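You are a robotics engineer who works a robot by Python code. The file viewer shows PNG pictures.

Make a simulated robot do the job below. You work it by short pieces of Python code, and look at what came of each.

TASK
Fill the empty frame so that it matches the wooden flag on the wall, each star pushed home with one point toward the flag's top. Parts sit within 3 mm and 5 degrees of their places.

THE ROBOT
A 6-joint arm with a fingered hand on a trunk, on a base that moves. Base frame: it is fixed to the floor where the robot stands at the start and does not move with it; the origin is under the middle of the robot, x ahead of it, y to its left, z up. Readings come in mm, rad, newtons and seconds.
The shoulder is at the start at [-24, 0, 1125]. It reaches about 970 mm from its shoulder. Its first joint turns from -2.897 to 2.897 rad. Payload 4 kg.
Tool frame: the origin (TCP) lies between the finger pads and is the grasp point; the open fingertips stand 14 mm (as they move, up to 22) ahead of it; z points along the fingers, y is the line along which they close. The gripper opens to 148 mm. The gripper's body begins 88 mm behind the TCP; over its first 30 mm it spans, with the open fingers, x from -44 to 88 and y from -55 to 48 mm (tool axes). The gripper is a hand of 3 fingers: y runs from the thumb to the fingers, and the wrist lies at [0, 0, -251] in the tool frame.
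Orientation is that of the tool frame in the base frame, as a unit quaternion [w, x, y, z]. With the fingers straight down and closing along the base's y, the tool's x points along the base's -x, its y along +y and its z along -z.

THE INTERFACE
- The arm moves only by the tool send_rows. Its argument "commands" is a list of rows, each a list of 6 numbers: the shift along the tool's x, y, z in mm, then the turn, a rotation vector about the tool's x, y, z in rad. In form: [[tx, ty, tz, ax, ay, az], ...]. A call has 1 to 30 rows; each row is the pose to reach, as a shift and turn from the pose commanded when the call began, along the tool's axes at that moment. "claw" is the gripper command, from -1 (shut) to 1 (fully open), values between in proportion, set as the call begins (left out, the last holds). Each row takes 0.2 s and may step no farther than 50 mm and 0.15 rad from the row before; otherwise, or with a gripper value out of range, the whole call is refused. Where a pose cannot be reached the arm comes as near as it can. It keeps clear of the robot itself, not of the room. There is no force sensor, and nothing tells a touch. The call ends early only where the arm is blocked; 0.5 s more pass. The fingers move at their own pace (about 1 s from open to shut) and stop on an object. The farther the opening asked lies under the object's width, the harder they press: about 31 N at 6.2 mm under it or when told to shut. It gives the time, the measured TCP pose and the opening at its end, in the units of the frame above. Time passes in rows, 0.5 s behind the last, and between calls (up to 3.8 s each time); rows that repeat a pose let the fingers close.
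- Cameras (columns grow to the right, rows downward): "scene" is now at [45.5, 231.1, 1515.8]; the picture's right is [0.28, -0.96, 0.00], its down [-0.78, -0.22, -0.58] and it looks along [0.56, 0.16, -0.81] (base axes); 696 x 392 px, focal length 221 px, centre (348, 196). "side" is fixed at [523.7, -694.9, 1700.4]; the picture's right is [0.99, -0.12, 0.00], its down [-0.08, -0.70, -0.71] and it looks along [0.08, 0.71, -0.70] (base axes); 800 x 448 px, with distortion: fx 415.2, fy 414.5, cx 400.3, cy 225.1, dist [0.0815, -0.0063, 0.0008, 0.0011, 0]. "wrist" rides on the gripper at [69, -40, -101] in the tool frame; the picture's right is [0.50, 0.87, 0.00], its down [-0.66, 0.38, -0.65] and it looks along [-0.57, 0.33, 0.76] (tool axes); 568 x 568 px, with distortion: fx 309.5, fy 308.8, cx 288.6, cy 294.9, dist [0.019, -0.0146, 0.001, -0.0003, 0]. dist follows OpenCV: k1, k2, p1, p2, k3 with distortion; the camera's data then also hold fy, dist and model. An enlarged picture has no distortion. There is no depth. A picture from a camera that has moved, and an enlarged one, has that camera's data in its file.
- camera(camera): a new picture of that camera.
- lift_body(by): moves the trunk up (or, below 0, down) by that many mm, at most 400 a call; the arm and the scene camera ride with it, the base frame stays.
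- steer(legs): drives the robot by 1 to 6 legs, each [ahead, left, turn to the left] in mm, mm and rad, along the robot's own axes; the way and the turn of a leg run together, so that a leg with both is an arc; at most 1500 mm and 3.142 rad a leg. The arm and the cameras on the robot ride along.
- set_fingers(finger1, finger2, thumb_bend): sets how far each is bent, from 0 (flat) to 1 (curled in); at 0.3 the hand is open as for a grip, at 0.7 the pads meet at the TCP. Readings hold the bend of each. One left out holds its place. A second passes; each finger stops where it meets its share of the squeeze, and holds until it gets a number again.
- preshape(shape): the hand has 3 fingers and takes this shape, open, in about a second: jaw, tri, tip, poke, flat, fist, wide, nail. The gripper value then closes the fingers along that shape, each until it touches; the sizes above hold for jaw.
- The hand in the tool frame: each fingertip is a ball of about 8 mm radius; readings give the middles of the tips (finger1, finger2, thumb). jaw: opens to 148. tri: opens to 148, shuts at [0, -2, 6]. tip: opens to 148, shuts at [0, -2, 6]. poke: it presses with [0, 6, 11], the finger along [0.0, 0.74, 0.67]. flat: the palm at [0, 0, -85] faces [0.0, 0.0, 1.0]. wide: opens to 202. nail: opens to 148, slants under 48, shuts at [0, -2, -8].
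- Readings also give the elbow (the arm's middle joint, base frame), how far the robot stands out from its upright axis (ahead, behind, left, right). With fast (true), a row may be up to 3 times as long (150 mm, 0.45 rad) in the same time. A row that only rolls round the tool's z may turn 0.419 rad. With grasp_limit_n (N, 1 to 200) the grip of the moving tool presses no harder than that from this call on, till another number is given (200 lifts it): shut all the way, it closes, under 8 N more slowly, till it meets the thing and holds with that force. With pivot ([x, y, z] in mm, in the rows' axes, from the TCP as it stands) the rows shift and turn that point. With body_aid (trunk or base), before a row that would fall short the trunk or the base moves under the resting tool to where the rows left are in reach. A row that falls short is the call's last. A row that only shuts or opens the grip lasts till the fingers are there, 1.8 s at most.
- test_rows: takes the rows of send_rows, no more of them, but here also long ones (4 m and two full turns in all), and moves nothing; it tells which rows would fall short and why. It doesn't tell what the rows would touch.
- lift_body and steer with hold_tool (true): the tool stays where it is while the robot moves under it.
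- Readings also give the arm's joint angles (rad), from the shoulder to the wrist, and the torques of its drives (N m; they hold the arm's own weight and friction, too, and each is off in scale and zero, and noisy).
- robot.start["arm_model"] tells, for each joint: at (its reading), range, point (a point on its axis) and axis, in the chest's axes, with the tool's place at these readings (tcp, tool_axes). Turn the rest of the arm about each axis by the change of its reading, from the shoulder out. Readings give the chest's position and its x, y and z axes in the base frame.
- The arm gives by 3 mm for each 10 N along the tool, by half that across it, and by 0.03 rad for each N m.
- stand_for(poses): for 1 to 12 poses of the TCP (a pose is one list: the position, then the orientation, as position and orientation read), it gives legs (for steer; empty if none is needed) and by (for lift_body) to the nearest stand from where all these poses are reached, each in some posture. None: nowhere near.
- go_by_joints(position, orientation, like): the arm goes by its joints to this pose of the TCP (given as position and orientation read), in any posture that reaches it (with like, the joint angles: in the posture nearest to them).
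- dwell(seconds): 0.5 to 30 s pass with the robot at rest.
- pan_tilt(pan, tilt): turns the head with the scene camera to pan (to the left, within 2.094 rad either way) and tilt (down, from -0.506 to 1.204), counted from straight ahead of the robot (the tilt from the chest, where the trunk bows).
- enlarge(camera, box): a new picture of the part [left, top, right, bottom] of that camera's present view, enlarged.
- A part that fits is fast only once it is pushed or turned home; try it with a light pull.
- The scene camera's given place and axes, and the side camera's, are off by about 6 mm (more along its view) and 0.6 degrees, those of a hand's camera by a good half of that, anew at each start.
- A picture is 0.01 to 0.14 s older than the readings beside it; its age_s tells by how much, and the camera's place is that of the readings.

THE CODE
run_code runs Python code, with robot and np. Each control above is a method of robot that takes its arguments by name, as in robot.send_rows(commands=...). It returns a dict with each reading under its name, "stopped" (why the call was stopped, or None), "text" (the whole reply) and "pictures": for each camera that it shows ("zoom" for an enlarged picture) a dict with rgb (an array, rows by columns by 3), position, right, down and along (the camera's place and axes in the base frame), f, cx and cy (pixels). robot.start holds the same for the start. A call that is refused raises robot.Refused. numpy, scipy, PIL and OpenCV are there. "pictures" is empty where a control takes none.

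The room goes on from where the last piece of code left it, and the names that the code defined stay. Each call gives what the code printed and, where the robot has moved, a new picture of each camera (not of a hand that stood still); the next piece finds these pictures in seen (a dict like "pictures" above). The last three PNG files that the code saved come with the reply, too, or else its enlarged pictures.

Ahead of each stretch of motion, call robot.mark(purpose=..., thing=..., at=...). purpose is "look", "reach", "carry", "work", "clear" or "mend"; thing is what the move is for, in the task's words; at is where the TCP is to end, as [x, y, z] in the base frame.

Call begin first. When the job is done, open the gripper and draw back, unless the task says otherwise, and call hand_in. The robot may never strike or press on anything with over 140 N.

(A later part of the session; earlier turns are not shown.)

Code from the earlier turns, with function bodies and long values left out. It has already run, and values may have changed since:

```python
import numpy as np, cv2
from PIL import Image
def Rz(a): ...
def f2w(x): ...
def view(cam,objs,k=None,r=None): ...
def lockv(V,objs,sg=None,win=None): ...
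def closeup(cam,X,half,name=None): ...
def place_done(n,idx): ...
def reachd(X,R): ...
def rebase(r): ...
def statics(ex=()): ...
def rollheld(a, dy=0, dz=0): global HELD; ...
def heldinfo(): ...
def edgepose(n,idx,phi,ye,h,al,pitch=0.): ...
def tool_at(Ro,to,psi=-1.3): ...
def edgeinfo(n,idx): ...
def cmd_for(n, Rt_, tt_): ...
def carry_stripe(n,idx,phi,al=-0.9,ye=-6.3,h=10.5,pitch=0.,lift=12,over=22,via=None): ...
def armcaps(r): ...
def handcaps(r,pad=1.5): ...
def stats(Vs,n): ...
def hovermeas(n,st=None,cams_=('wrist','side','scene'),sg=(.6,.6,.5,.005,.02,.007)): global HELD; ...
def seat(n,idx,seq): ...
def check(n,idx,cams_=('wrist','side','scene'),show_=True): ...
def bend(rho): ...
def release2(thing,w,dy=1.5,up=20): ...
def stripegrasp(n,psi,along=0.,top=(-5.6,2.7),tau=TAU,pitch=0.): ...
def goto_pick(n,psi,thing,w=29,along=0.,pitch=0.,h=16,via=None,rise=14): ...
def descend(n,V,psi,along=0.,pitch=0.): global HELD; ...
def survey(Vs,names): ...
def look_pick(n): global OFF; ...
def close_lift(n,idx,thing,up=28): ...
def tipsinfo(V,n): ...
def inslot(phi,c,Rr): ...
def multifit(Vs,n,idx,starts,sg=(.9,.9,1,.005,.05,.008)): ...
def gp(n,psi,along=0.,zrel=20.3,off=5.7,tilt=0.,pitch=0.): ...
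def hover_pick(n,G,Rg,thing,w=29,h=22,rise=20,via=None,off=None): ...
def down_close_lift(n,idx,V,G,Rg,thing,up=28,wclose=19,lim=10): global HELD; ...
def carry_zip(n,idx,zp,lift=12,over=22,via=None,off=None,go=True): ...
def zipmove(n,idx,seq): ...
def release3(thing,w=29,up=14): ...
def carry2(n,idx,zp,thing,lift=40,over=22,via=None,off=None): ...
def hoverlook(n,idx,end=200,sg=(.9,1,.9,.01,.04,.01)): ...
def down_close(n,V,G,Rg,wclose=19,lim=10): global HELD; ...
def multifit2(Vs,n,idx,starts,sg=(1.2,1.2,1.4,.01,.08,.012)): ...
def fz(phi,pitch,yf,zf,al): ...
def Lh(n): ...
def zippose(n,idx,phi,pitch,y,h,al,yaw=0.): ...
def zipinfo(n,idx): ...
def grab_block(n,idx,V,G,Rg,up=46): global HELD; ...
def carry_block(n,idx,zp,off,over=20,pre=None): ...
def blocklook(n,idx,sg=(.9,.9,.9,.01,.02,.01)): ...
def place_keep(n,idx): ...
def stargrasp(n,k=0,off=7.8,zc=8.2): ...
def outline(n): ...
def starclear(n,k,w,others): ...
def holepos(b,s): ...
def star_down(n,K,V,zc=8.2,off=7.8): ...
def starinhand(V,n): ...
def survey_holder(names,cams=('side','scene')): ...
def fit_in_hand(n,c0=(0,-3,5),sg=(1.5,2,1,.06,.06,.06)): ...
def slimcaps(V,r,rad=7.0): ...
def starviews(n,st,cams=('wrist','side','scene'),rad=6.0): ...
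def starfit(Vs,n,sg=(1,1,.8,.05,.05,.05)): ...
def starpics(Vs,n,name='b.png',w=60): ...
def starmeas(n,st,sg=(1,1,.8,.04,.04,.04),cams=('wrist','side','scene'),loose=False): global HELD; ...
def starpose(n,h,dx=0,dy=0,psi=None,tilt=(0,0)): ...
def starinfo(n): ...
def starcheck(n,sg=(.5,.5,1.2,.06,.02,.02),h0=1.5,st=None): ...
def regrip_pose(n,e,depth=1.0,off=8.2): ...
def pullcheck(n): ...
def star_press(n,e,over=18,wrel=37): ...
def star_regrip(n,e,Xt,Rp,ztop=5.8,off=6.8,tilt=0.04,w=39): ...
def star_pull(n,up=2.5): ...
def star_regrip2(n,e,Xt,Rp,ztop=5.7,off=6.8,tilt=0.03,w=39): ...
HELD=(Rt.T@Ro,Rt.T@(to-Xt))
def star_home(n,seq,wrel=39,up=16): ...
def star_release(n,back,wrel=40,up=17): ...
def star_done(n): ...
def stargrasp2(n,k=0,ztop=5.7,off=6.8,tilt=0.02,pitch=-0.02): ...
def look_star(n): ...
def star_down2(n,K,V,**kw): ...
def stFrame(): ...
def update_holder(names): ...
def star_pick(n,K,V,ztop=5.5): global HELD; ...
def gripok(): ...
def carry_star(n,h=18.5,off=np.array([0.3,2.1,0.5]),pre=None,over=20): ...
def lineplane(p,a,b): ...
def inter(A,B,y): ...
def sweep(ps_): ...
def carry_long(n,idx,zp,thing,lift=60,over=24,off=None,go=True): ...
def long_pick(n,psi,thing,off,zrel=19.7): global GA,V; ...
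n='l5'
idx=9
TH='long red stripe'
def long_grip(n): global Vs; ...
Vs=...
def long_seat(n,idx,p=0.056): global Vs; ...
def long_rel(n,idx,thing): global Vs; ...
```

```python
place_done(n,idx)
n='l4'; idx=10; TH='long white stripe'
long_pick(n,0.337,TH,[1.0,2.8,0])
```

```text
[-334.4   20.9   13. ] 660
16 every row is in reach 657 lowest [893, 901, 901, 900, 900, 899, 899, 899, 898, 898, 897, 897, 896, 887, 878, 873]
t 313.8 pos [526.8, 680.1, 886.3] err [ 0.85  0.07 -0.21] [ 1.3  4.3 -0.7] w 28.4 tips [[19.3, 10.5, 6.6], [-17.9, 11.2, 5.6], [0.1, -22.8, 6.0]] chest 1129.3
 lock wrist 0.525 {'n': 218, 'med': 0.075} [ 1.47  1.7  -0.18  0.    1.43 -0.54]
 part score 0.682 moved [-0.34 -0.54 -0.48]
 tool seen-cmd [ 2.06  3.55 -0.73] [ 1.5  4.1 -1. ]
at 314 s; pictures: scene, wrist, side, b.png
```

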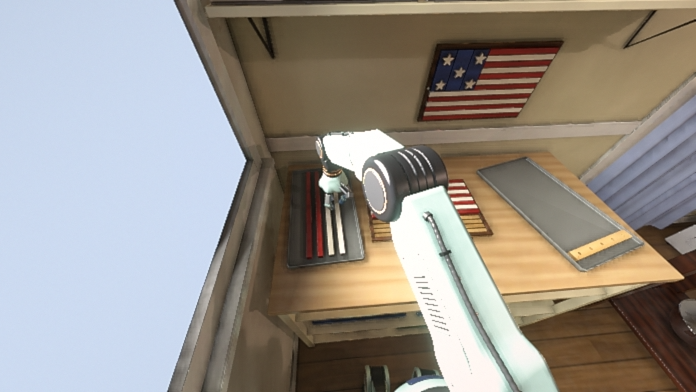

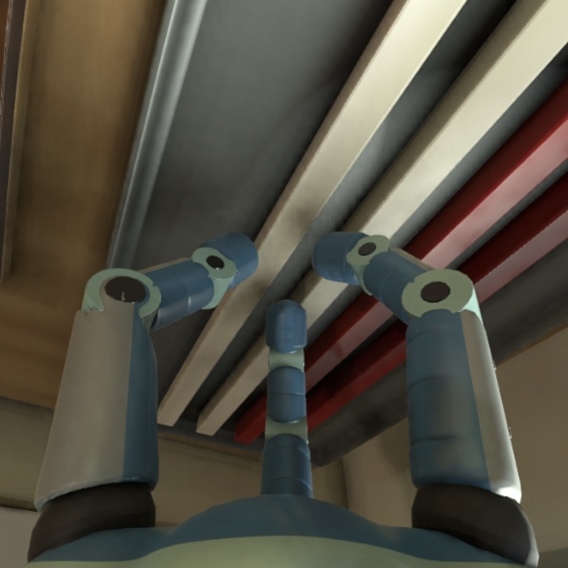

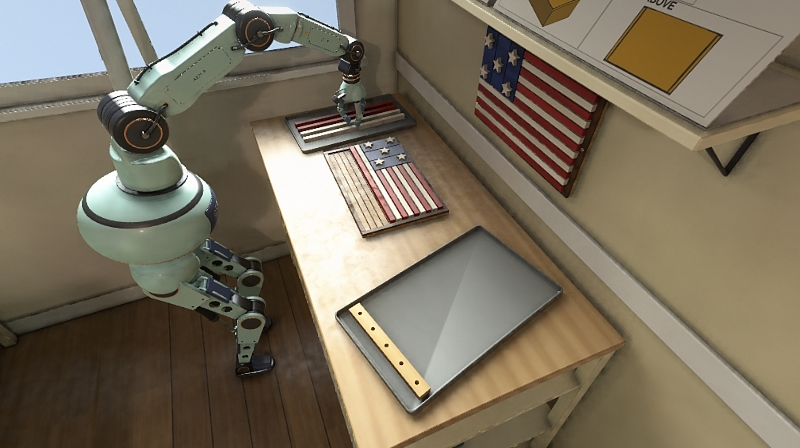

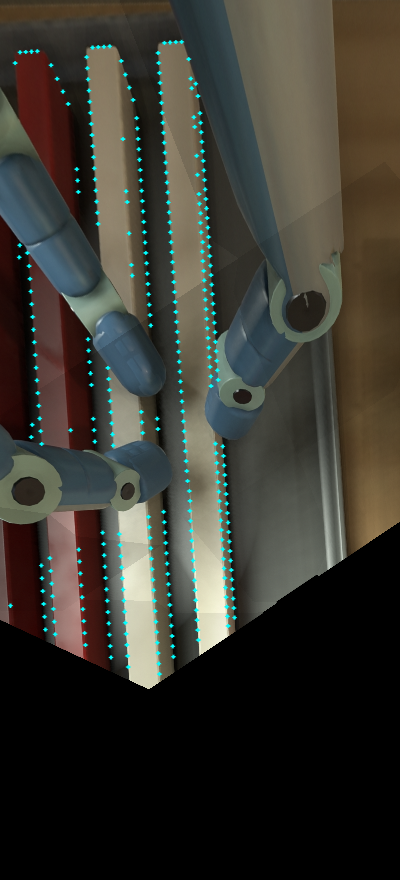

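```python
def held_ok():
    R,t=HELD; R=R if R[0,0]>0 else R@Rz(np.pi); up=R[:,2]; top=t+18*up
    return abs(np.arctan2(up[1],-up[2])+0.07)<0.06 and top[2]<1.3 and abs(R[2,0])<0.02
ok=long_grip(n) and held_ok(); print('ok',ok)
if ok and carry_long(n,idx,(0.06,0.055,-0.8,10.5,-2.5),TH,off=np.array([1,1.6,0]),lift=62,over=26):
    Vs=hoverlook(n,idx,sg=(1.2,1.2,1.2,.008,.04,.012))
```

```text
t 314.7 pos [524.6, 679.0, 865.1] err [ 0.04  0.27 -0.14] [ 2.2  6.7 -2.8] w 28.4 tips [[19.3, 10.5, 6.6], [-17.9, 11.2, 5.6], [0.1, -22.8, 6.0]] chest 1129.3
t 316.0 pos [524.5, 678.9, 865.3] err [-0.06  0.17  0.06] [ 2.2  6.7 -2.8] w 22.2 tips [[8.0, 7.4, 3.0], [-7.8, 7.8, 3.1], [0.3, -19.2, 5.1]] chest 1129.3
 in hand: roll -0.060 pitch -0.000 yaw 0.000 top centre [ 0.3 -5.8  0.2]
 gap 26.8
 lock wrist 0.499 {'n': 227, 'med': 0.065} [ 1.09  0.18  0.54 -2.27 -0.73 -0.82]
 lock side 0.686 {'n': 1412, 'med': 0.165} [ 0.41 -0.07 -0.05  0.36  0.22 -1.14]
 lock scene 0.556 {'n': 592, 'med': 0.23} [-0.21  0.88  1.56  0.48 -0.06 -1.41]
 fit l4 0.598 0.085 [175, 109, 63] moved [ 0.69  0.11  0.34  1.75 18.36 -2.45] sd [0.1  0.09 0.12 0.46 6.54 0.81]
 joint 0.156 sd [0.1  0.12 0.13 0.6  7.09 0.85] [0.03, 0.17, 0.2]
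 tool seen-cmd [ 2.13  3.14 -1.27] [ 3.9  3.9 -2.7]
 in hand: roll -0.080 pitch 0.002 yaw -0.002 top centre [-0.  -6.4 -0.3]
 tips from the top centre (along, toward fingers, up): [array([-8. , 13.5, -4.3]), array([ 7.8, 13.8, -4.5]), array([ -0.4, -13.2,  -4.3])]
ok True
21 every row is in reach 566
 clear [-15, -6, 11, 33, 44, 44, 25, 24, 22, 20, 19, 19, 19, 20, 22, 20, 19, 19, 17, 7, 3] leftmost -348
t 320.6 pos [544.9, 341.3, 890.1] err [ 0.02  0.69 -0.46] [ 3.1 -2.2  0.2] w 22.3 tips [[8.0, 7.4, 3.0], [-8.1, 7.5, 1.8], [0.3, -19.2, 5.1]] chest 1129.3
 lock wrist 0.584 {'n': 730, 'med': 0.139} [ 0.87 -1.37 -1.01 -3.05 -1.56 -0.25]
 lock side 0.711 {'n': 1002, 'med': 0.182} [ 0.32 -0.08  0.04  0.28  0.32 -1.1 ]
 lock scene 0.647 {'n': 1108, 'med': 0.147} [-1.16  0.46  1.52  0.01  0.75 -1.53]
 fit l4 0.665 0.106 [176, 95, 83] moved [ 0.46 -0.78 -1.22 -7.83  0.99  2.9 ] sd [0.07 0.09 0.11 0.39 6.06 0.62]
 joint 0.149 sd [0.08 0.1  0.12 0.41 6.05 0.63] [0.09, 0.18, 0.1]
 tool seen-cmd [ 1.3   1.53 -0.38] [-3.  -3.9  1.3]
 roll 0.063 pitch 0.054; bottom centre line: -end [-0.81  0.99 30.57] mid [-1.11 -0.22 19.82] +end [-1.4  -1.44  9.08]
 in hand: roll -0.080 pitch -0.001 yaw 0.005 top centre [-1.  -6.1  1. ]
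 tips from the top centre (along, toward fingers, up): [array([-9.1, 13.2, -3.1]), array([ 7. , 13.5, -1.9]), array([ -1.2, -13.4,  -3.1])]
at 321 s; pictures: scene, wrist, side, b.png, a.png
```

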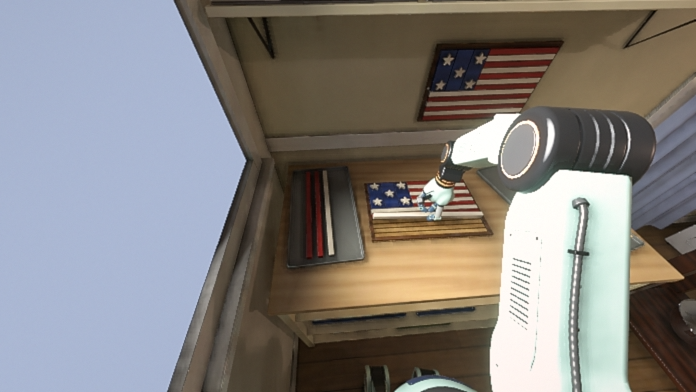

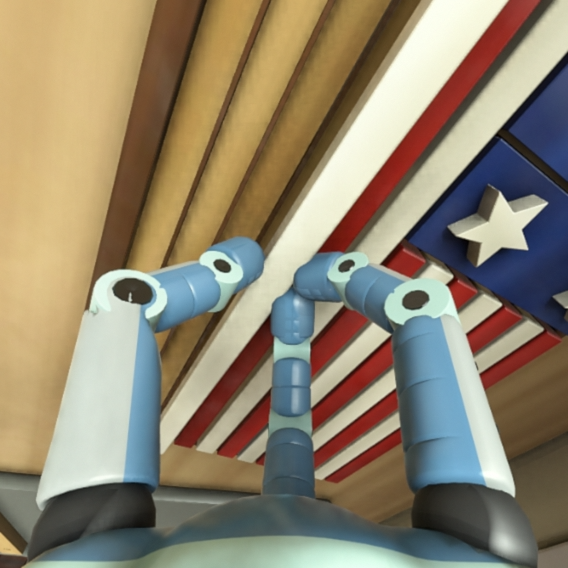

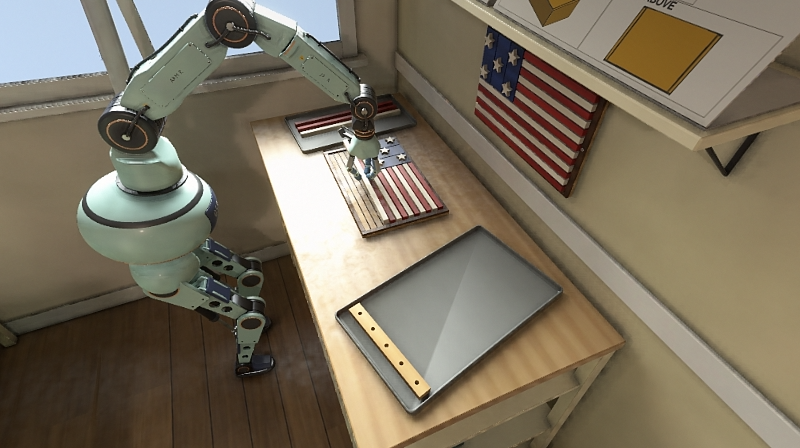

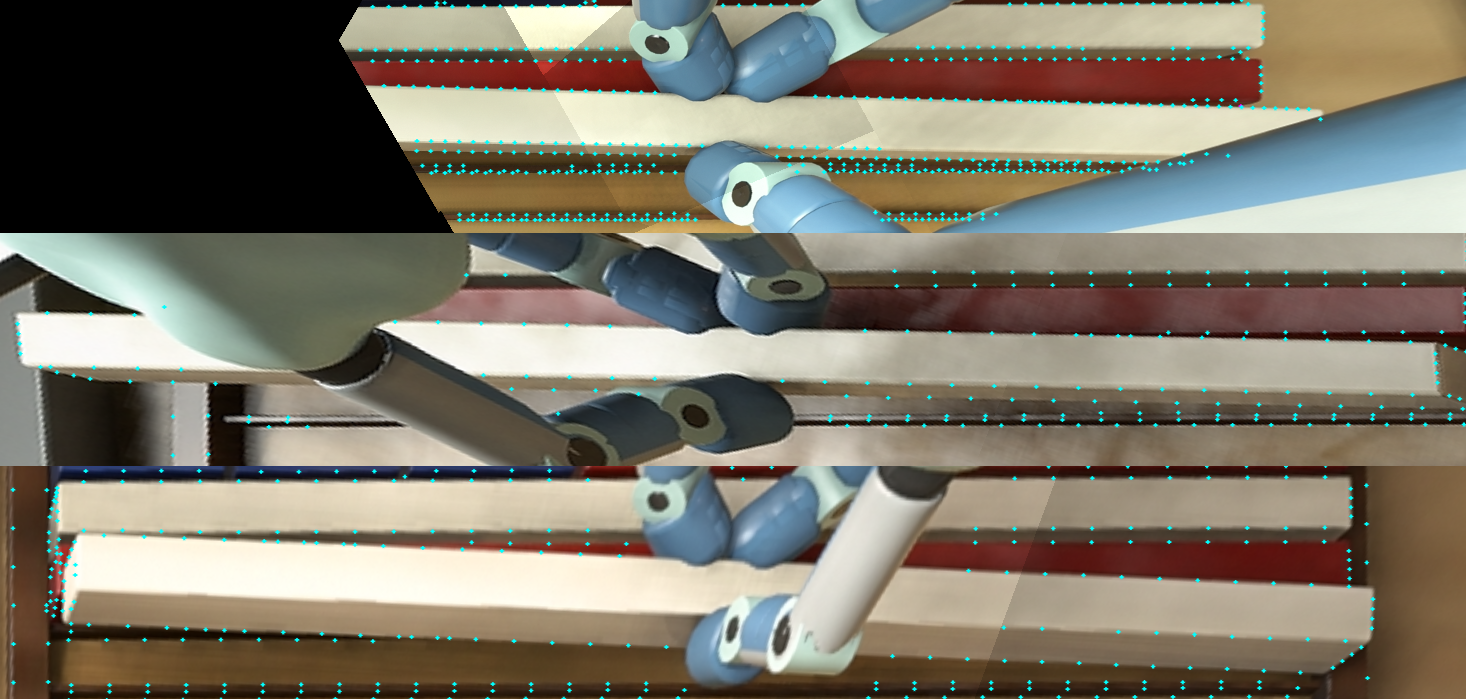

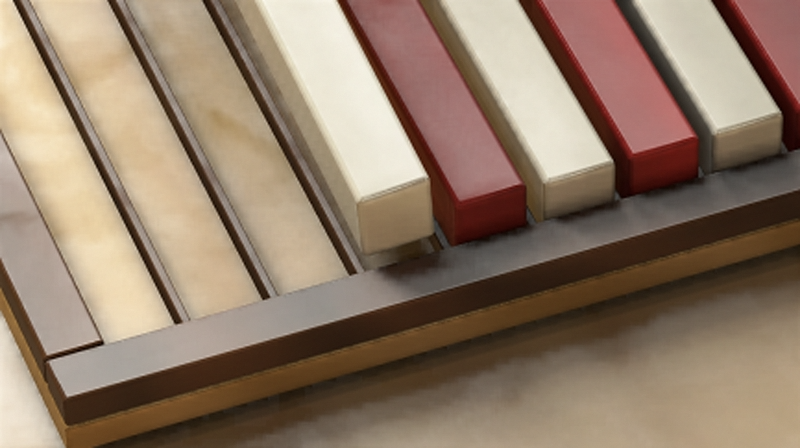

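```python
def long_seat(n,idx,p=0.055,al0=-1.8):
    global Vs
    zipmove(n,idx,[(0.055,p,0,7.3,al0),(0.05,p,0.05,5.,al0+.2),(0.05,p,0.05,2.,-1.1),(0.05,p,0.,0.1,-0.5),(0.05,p,0,0.1,0.3)])
    Vs=hoverlook(n,idx)
long_seat(n,idx,al0=-1.5)
```

```text
t 321.9 pos [546.5, 339.7, 880.7] err [ 0.71  0.61 -1.09] [-0.8 -0.   2.7] w 22.3 tips [[8.0, 7.4, 3.0], [-8.1, 7.5, 1.8], [0.3, -19.2, 5.1]] chest 1129.3
 lock wrist 0.561 {'n': 762, 'med': 0.13} [ 0.54 -1.04 -2.01 -3.9  -2.14 -2.47]
 lock side 0.695 {'n': 996, 'med': 0.184} [ 0.34 -0.09  0.04  0.28  0.31 -1.11]
 lock scene 0.652 {'n': 1098, 'med': 0.16} [-1.49  0.42  1.66 -0.06  1.06 -1.47]
 fit l4 0.668 0.133 [175, 89, 90] moved [-0.05  0.13  0.03 -1.07  6.11 -7.78] sd [0.08 0.09 0.13 0.41 6.29 0.77]
 joint 0.152 sd [0.08 0.1  0.14 0.43 6.27 0.8 ] [0.09, 0.19, 0.09]
 tool seen-cmd [ 1.1   2.16 -0.13] [-3.8 -2.2  2.7]
 roll 0.052 pitch 0.047; bottom centre line: -end [ 0.05 -0.09 20.71] mid [-0.17 -0.04 11.38] +end [-0.38  0.01  2.05]
 in hand: roll -0.085 pitch 0.007 yaw 0.006 top centre [-0.7 -6.2  1. ]
 tips from the top centre (along, toward fingers, up): [array([-8.8, 13.3, -3.1]), array([ 7.3, 13.6, -2. ]), array([ -0.9, -13.3,  -3. ])]
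at 322 s; pictures: scene, wrist, side, b.png, a.png
```

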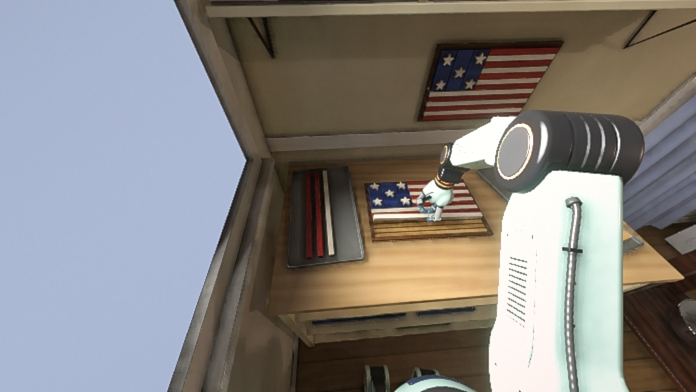

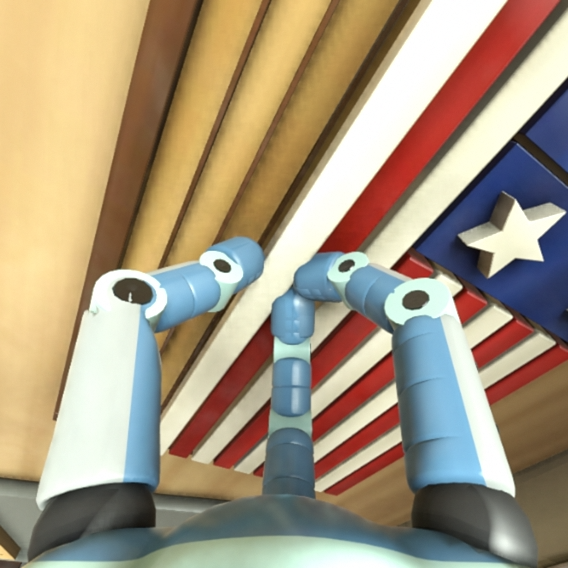

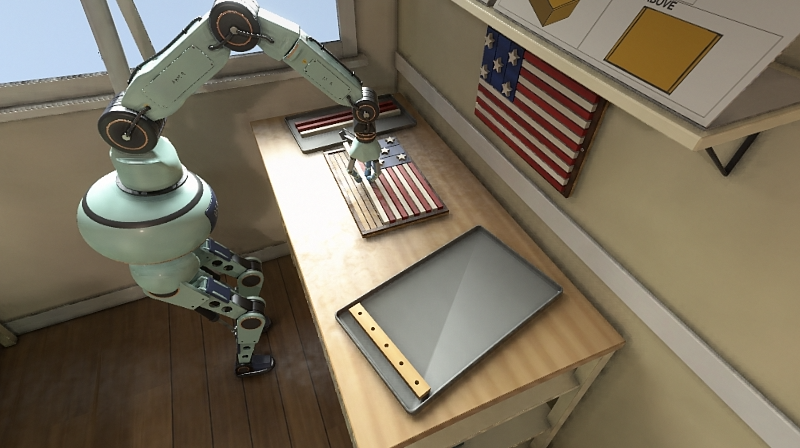

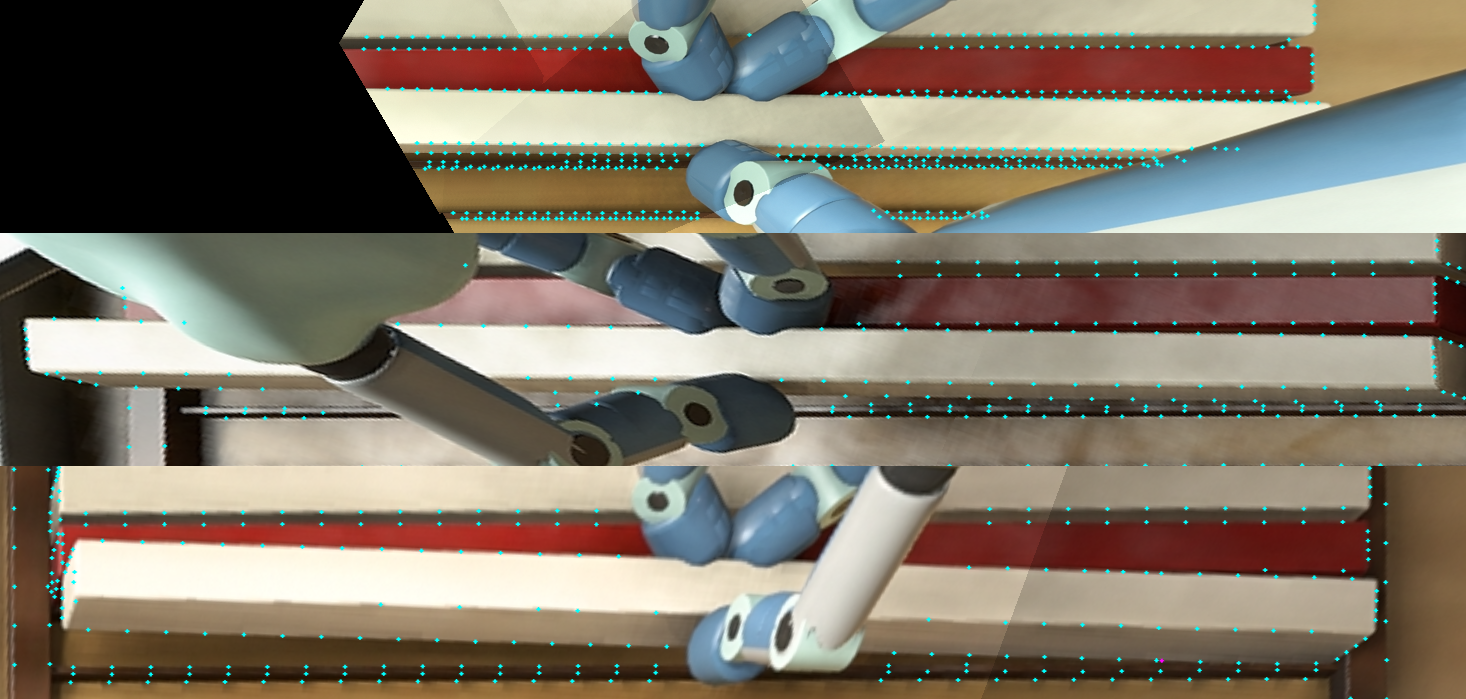

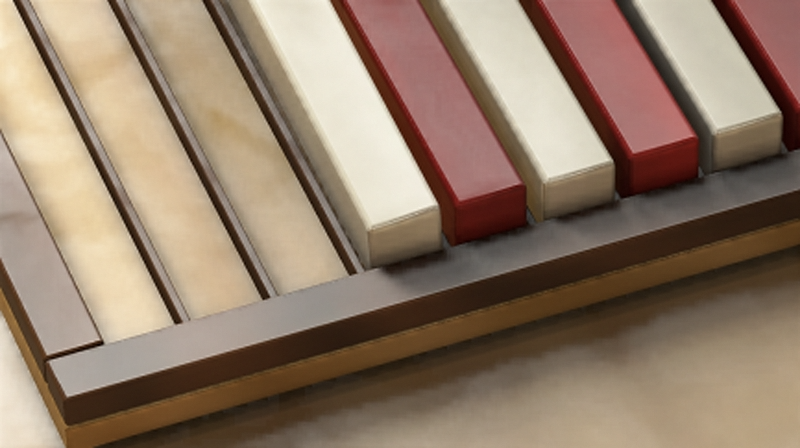

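```python
long_rel(n,idx,TH)
```

```text
t 323.7 pos [545.4, 338.6, 895.3] err [-0.39 -0.49 -0.49] [-2.1 -1.6  2.6] w 32.5 tips [[21.2, 11.7, 6.6], [-20.6, 13.0, 6.4], [-0.1, -24.9, 5.8]] chest 1129.3
 lock wrist 0.599 {'n': 810, 'med': 0.15} [ 1.29 -1.31 -0.05 -1.9  -0.86 -0.03]
 lock side 0.707 {'n': 1017, 'med': 0.182} [ 0.33 -0.09  0.06  0.28  0.32 -1.07]
 lock scene 0.663 {'n': 1128, 'med': 0.161} [-1.32  0.39  1.48 -0.07  0.93 -1.42]
 fit l4 0.78 0.231 [121, 69, 69] moved [-0.03  0.22 -0.01 -0.34 11.04 -0.93] sd [ 0.17  0.12  0.1   0.43 12.01  0.64]
 in slot axes: along,across,up [-0.22  0.03 -0.01] roll,pitch,yaw mrad [11.  -0.9 -0.3]
at 324 s; pictures: scene, wrist, side, b.png, a.png
```

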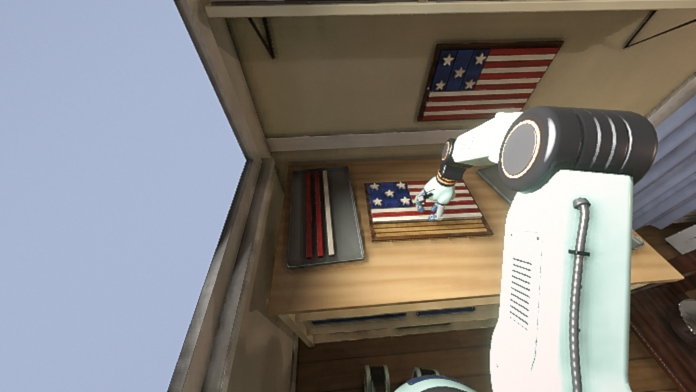

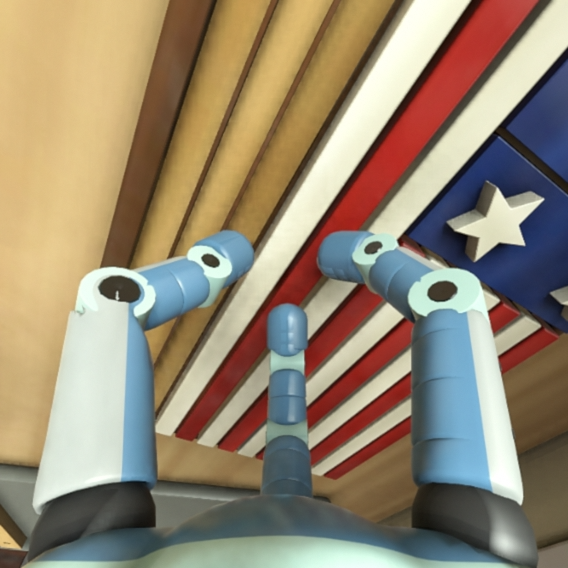

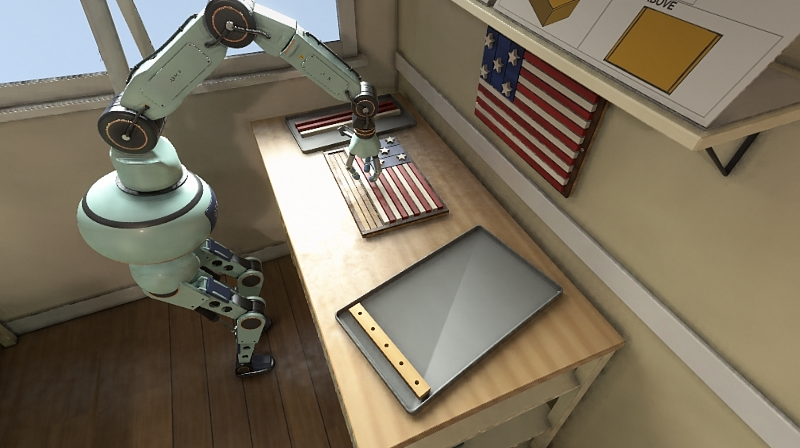

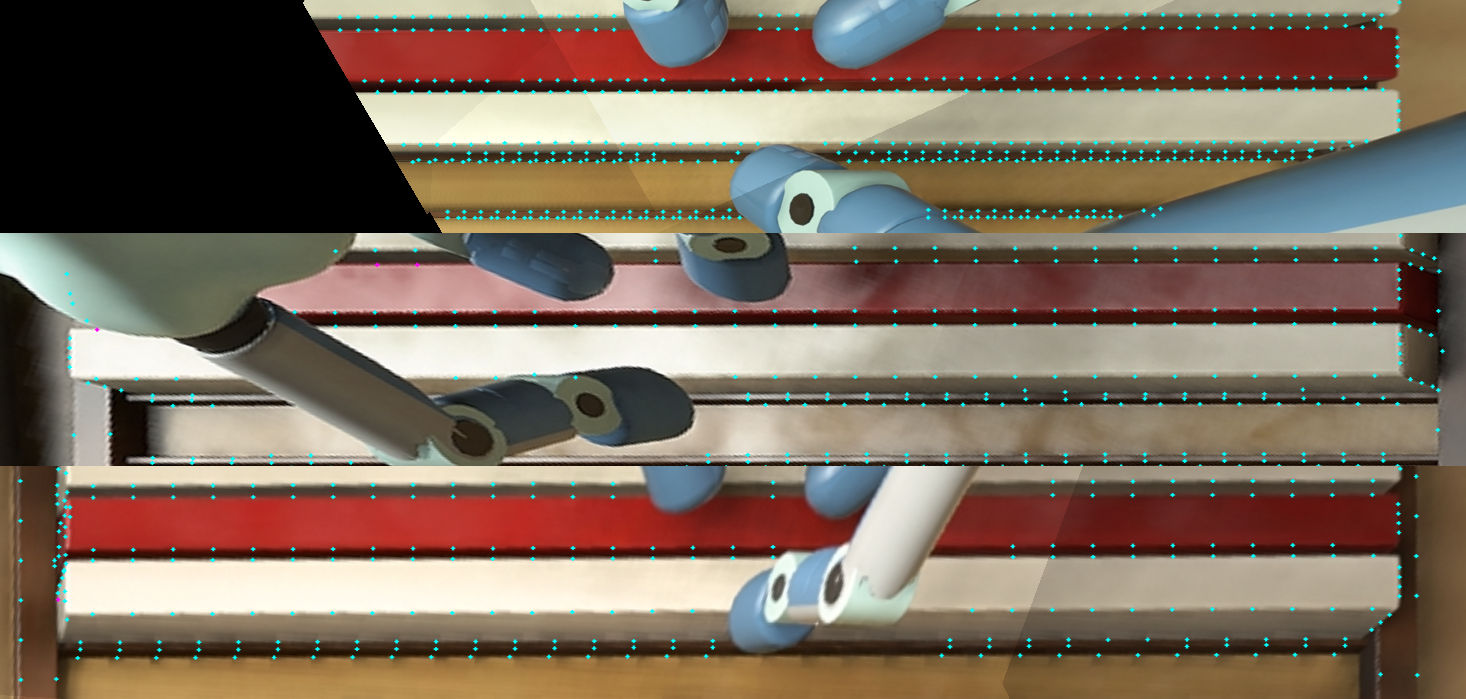

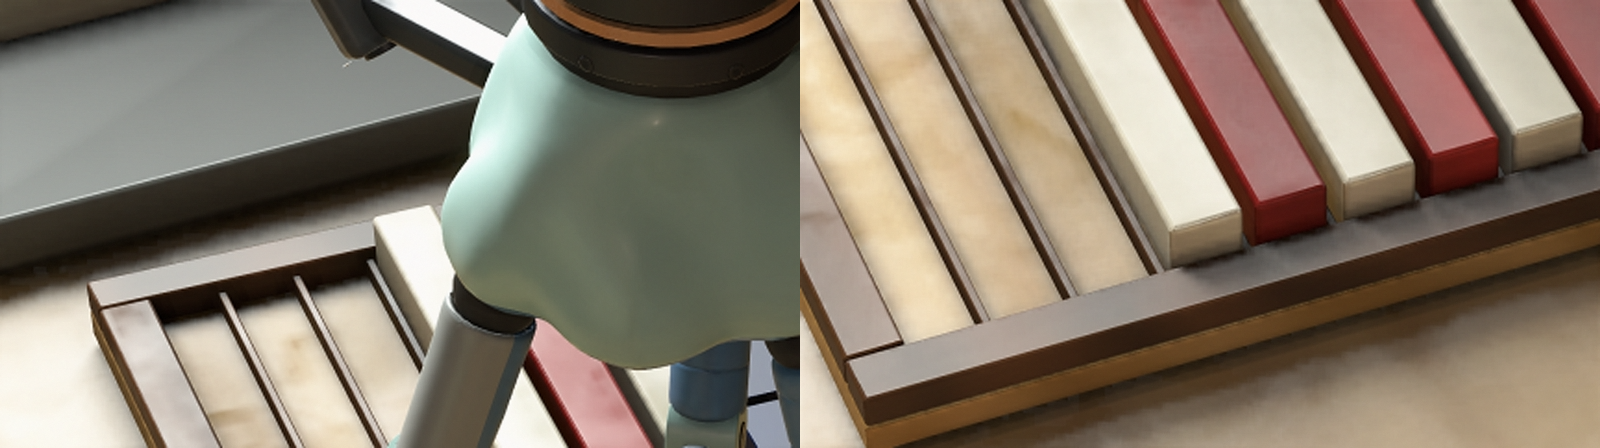

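```python
place_done(n,idx)
def resurvey(L):
    Vs=[view(c,stFrame()+L) for c in ('side','scene')]
    for V_ in Vs: lockv(V_,stFrame())
    survey(Vs,L)
resurvey(['l1','l2','l3'])
n='l1'; idx=11; TH='long red stripe'
long_pick(n,-2.805,TH,[-0.3,3.2,0])
```

```text
lock side 0.705 {'n': 1074, 'med': 0.195} [ 0.34 -0.02  0.02  0.39  0.26 -0.87]
 lock scene 0.687 {'n': 1166, 'med': 0.156} [-1.24  0.5   1.56  0.03  0.88 -1.46]
l1 score 0.49 {'n': 154, 'med': 0.238} moved [ 0.339  0.5   -0.   ]
l2 score 0.536 {'n': 132, 'med': 0.24} moved [ 0.099  0.373 -0.002]
l3 score 0.684 {'n': 153, 'med': 0.336} moved [ 0.165 -0.042  0.   ]
[-430.6   14.6   13. ] 693
15 every row is in reach 691 lowest [894, 902, 901, 901, 900, 900, 899, 899, 898, 898, 897, 896, 887, 878, 873]
t 327.2 pos [496.0, 770.3, 886.6] err [ 0.74 -0.35  0.09] [-4.3  1.3 -1.2] w 28.6 tips [[19.4, 11.4, 5.1], [-19.1, 11.1, 6.6], [0.4, -22.2, 6.6]] chest 1129.3
 lock wrist 0.649 {'n': 234, 'med': 0.092} [-2.7  -0.26 -0.02 -2.31  1.32  0.67]
 part score 0.451 moved [ 0.16 -0.53 -2.13]
 tool seen-cmd [ 0.01  2.04 -0.26] [-5.3  3.8  0. ]
at 327 s; pictures: scene, wrist, side, b.png
```

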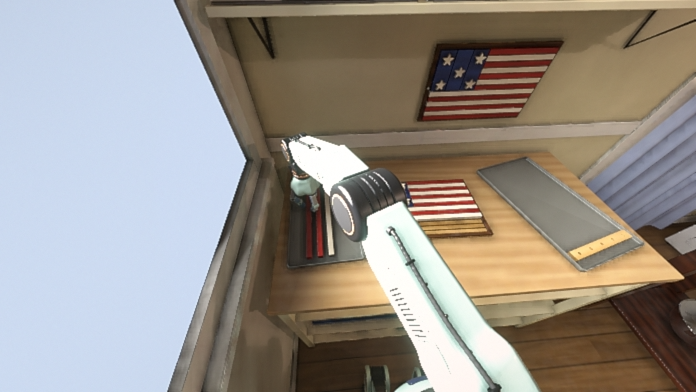

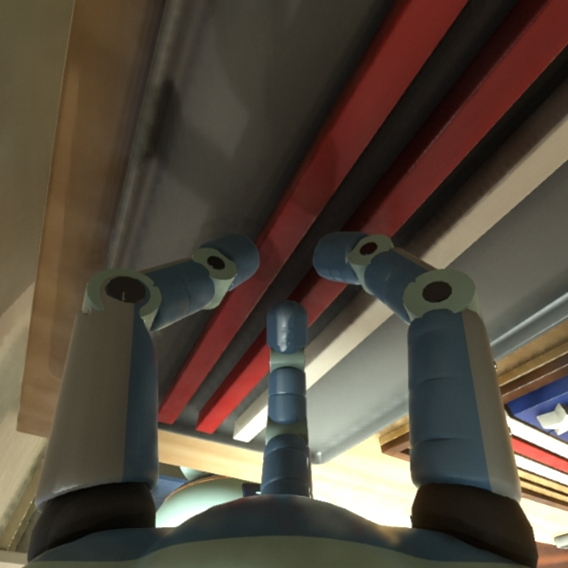

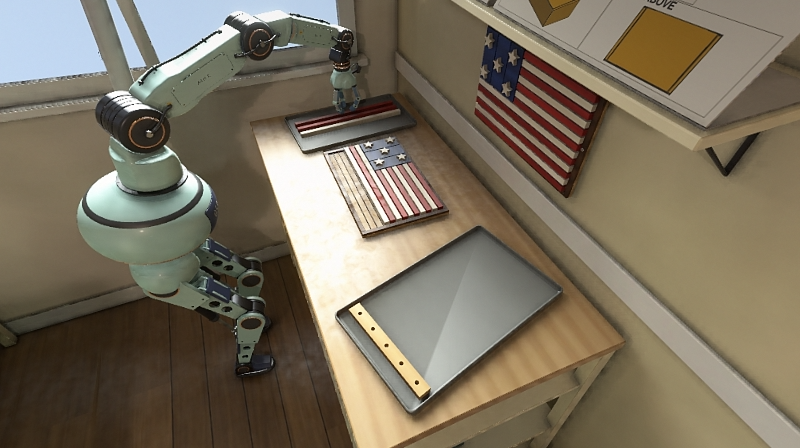

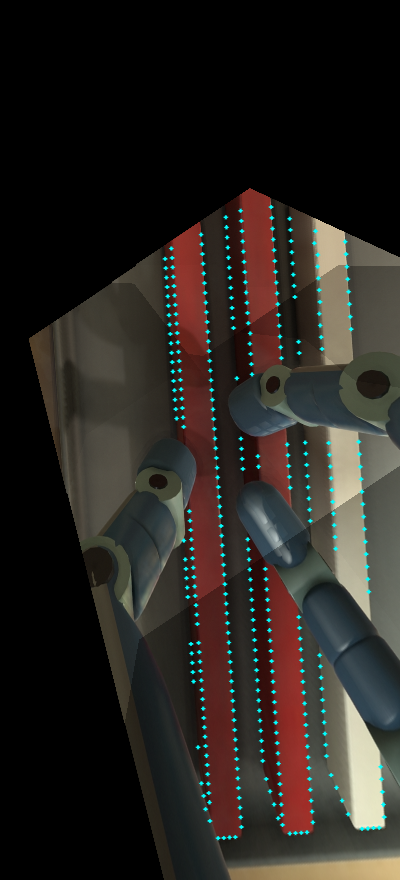

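```python
ok=long_grip(n) and held_ok(); print('ok',ok)
if ok and carry_long(n,idx,(0.06,0.055,-0.8,11,-2.5),TH,off=np.array([1,1.6,0]),lift=60,over=26):
    Vs=hoverlook(n,idx,sg=(1.2,1.2,1.2,.008,.04,.012))
```

```text
t 328.1 pos [496.0, 771.5, 863.7] err [ 0.9   0.23 -1.07] [-7.5  3.6  2.9] w 28.6 tips [[19.4, 11.4, 5.1], [-19.1, 11.1, 6.6], [0.4, -22.2, 6.6]] chest 1129.3
t 329.3 pos [496.0, 771.5, 863.8] err [ 0.9   0.23 -0.97] [-5.5  3.9  2.9] w 24.6 tips [[9.8, 8.5, 2.7], [-10.1, 8.8, 2.4], [0.4, -18.9, 5.1]] chest 1129.3
 in hand: roll -0.060 pitch 0.000 yaw -0.000 top centre [ 0.3 -5.8  0.2]
 gap 27.6
 lock wrist 0.62 {'n': 224, 'med': 0.063} [-2.73 -1.16 -0.24 -1.01 -1.2   1.24]
 lock side 0.669 {'n': 936, 'med': 0.178} [ 0.35 -0.05 -0.03  0.4   0.22 -0.86]
 lock scene 0.574 {'n': 539, 'med': 0.117} [ 0.51  0.22  1.52 -0.02 -0.89 -0.92]
 fit l1 0.426 0.101 [167, 67, 59] moved [-0.27 -0.25 -0.3   0.44 -1.13 -4.49] sd [0.11 0.11 0.14 0.61 8.98 0.9 ]
 joint 0.137 sd [0.13 0.15 0.16 0.78 9.11 0.94] [0.05, 0.17, 0.16]
 tool seen-cmd [-0.06  1.72 -0.3 ] [-8.4  5.1  3.4]
 in hand: roll -0.060 pitch -0.005 yaw -0.000 top centre [-0.1 -5.7  0.4]
 tips from the top centre (along, toward fingers, up): [array([-9.8, 14.1, -3.2]), array([10.1, 14.4, -2.8]), array([ -0.4, -13.4,  -3.9])]
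ok True
20 every row is in reach 541
 clear [-16, -8, 9, 30, 40, 38, 38, 39, 39, 32, 32, 31, 31, 30, 30, 30, 28, 17, 8, 3] leftmost -454
t 333.6 pos [526.8, 334.2, 893.3] err [ 0.85 -1.13  1.44] [ 1.4 -0.8 -4. ] w 24.6 tips [[7.5, 7.8, 2.1], [-8.3, 8.0, 2.6], [0.4, -18.9, 5.1]] chest 1129.3
 lock wrist 0.583 {'n': 683, 'med': 0.145} [ 0.84 -1.3  -0.29 -4.57 -1.26 -0.45]
 lock side 0.699 {'n': 996, 'med': 0.183} [ 0.32 -0.09  0.04  0.28  0.31 -0.98]
 lock scene 0.666 {'n': 1036, 'med': 0.171} [-1.06  0.37  1.39 -0.11  0.65 -1.38]
 fit l1 0.543 0.093 [165, 89, 97] moved [  0.31   0.27  -0.11  -1.25 -12.88  -4.6 ] sd [0.09 0.09 0.11 0.44 7.02 0.62]
 joint 0.166 sd [0.09 0.1  0.12 0.46 7.04 0.64] [0.06, 0.43, 0.24]
 tool seen-cmd [1.34 0.63 0.42] [-2.3 -0.6 -4.7]
 roll 0.074 pitch 0.057; bottom centre line: -end [-0.98  0.76 33.65] mid [-1.31 -0.31 22.25] +end [-1.63 -1.39 10.84]
 in hand: roll -0.074 pitch -0.009 yaw 0.000 top centre [ 0.  -5.6  0.6]
 tips from the top centre (along, toward fingers, up): [array([-7.5, 13.2, -2.6]), array([ 8.3, 13.4, -2.9]), array([ -0.3, -13.6,  -3.5])]
at 334 s; pictures: scene, wrist, side, b.png, a.png
```

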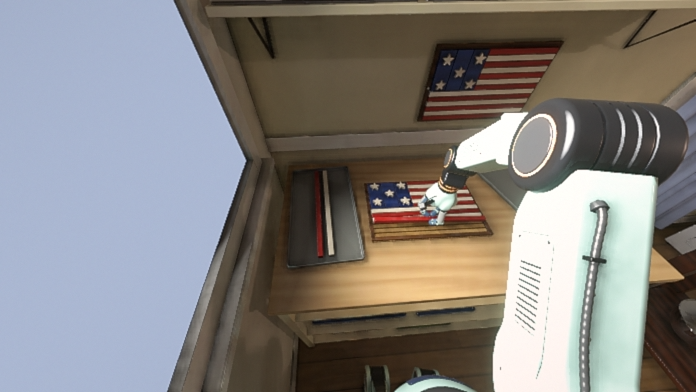

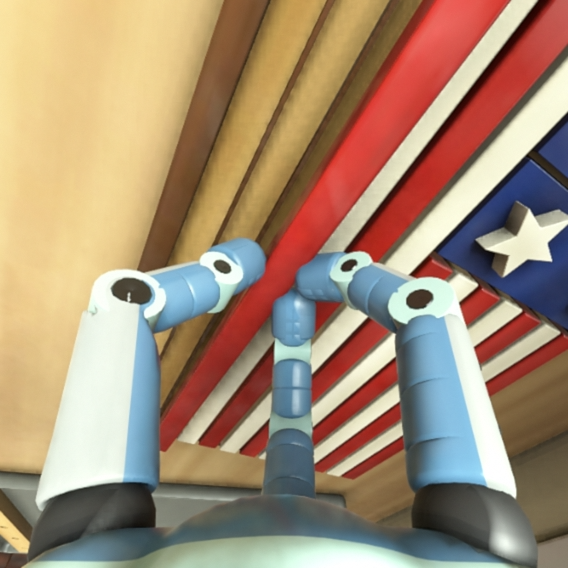

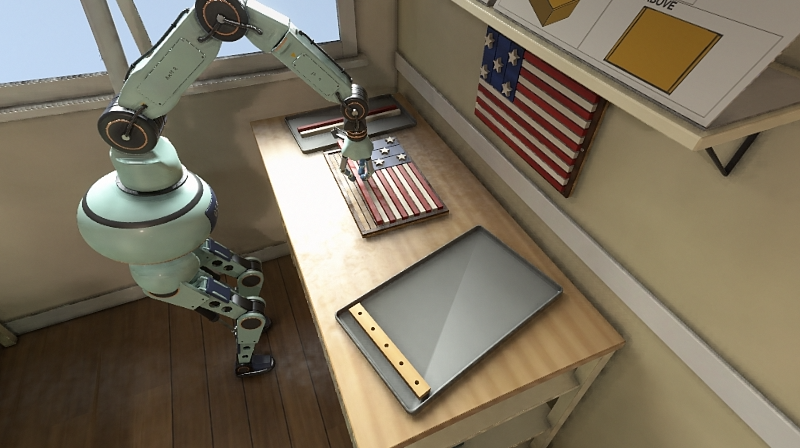

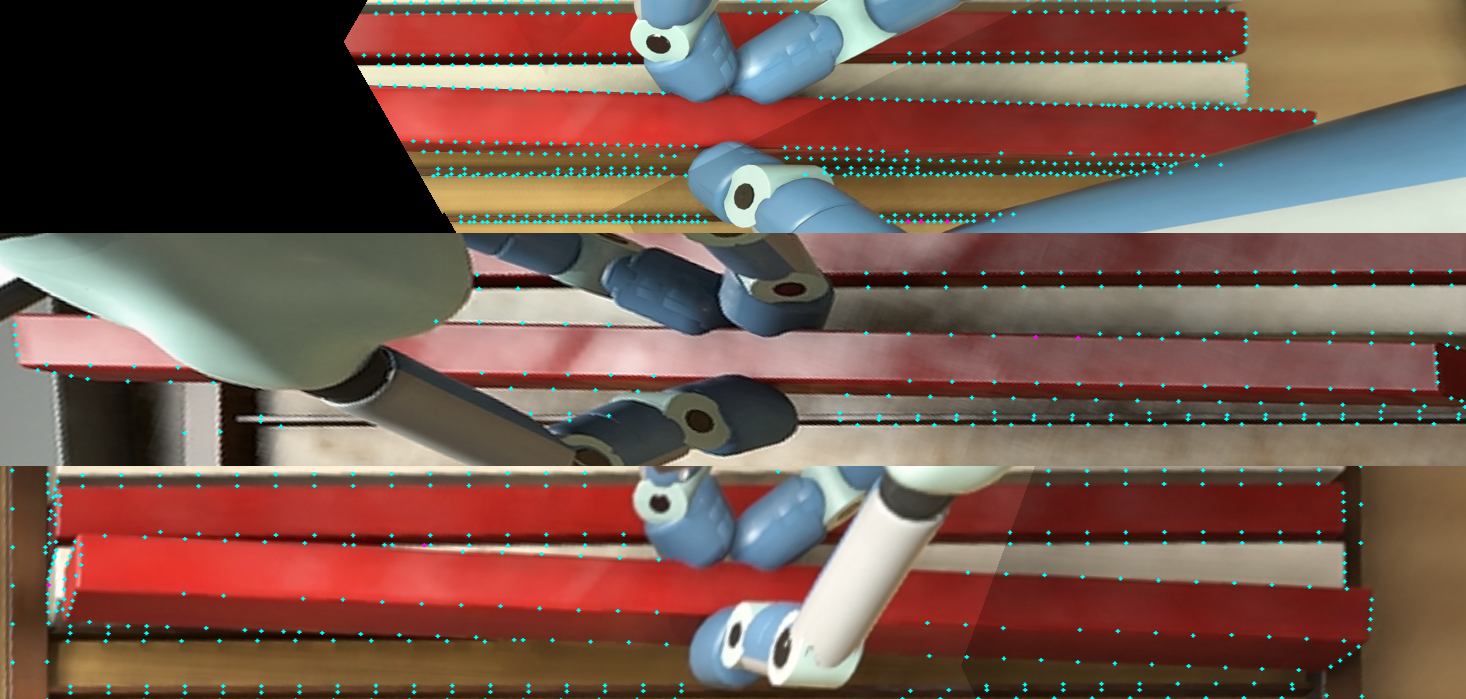

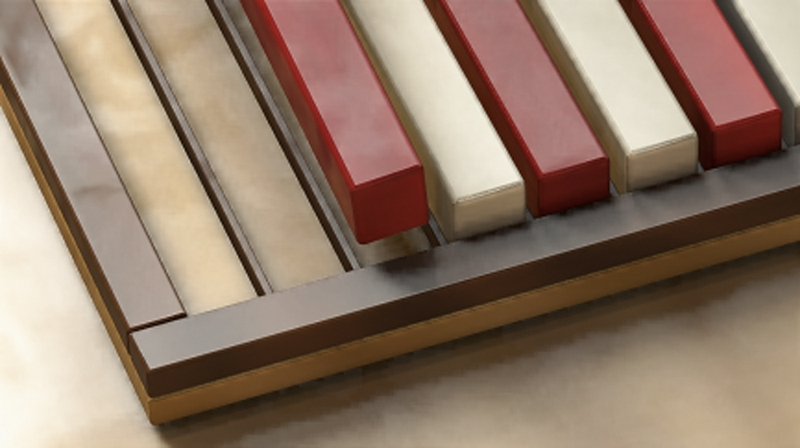

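```python
def long_seat(n,idx,p=0.055,al0=-1.8,y=0.,yw=0.):
    global Vs
    zipmove(n,idx,[(0.06,p,y,7.5,al0,yw),(0.055,p,y,5.,al0+.2,yw),(0.055,p,y,2.,-1.1,yw),(0.055,p,y,0.1,-0.5,yw),(0.055,p,y,0.1,0.3,yw)])
    Vs=hoverlook(n,idx)
long_seat(n,idx,al0=-1.6,y=-0.15,yw=-0.0015)
```

```text
t 334.7 pos [528.5, 334.1, 880.3] err [ 1.27  0.34 -0.36] [-5.  -3.5 -0. ] w 24.6 tips [[7.5, 7.8, 2.1], [-8.3, 8.0, 2.6], [0.4, -18.9, 5.1]] chest 1129.3
 lock wrist 0.567 {'n': 693, 'med': 0.136} [ 0.75 -0.61 -1.32 -2.34  0.72 -0.11]
 lock side 0.715 {'n': 994, 'med': 0.183} [ 0.34 -0.09  0.08  0.28  0.31 -1.06]
 lock scene 0.668 {'n': 1041, 'med': 0.178} [-1.25  0.31  1.51 -0.13  0.85 -1.43]
 fit l1 0.557 0.161 [156, 86, 95] moved [-0.08  0.09 -0.13 -2.86  2.48 11.55] sd [0.1  0.1  0.12 0.44 7.42 0.67]
 joint 0.168 sd [0.1  0.11 0.12 0.46 7.39 0.69] [0.04, 0.25, 0.18]
 tool seen-cmd [1.36 1.97 0.26] [-7.6 -1.9 -0.5]
 roll 0.053 pitch 0.038; bottom centre line: -end [-0.55  0.64 18.33] mid [-0.69  0.51 10.77] +end [-0.83  0.37  3.22]
 in hand: roll -0.072 pitch 0.002 yaw 0.004 top centre [ 0.4 -5.5  0.8]
 tips from the top centre (along, toward fingers, up): [array([-7.2, 13.2, -2.2]), array([ 8.6, 13.4, -2.8]), array([  0. , -13.6,  -3.3])]
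at 335 s; pictures: scene, wrist, side, b.png, a.png
```

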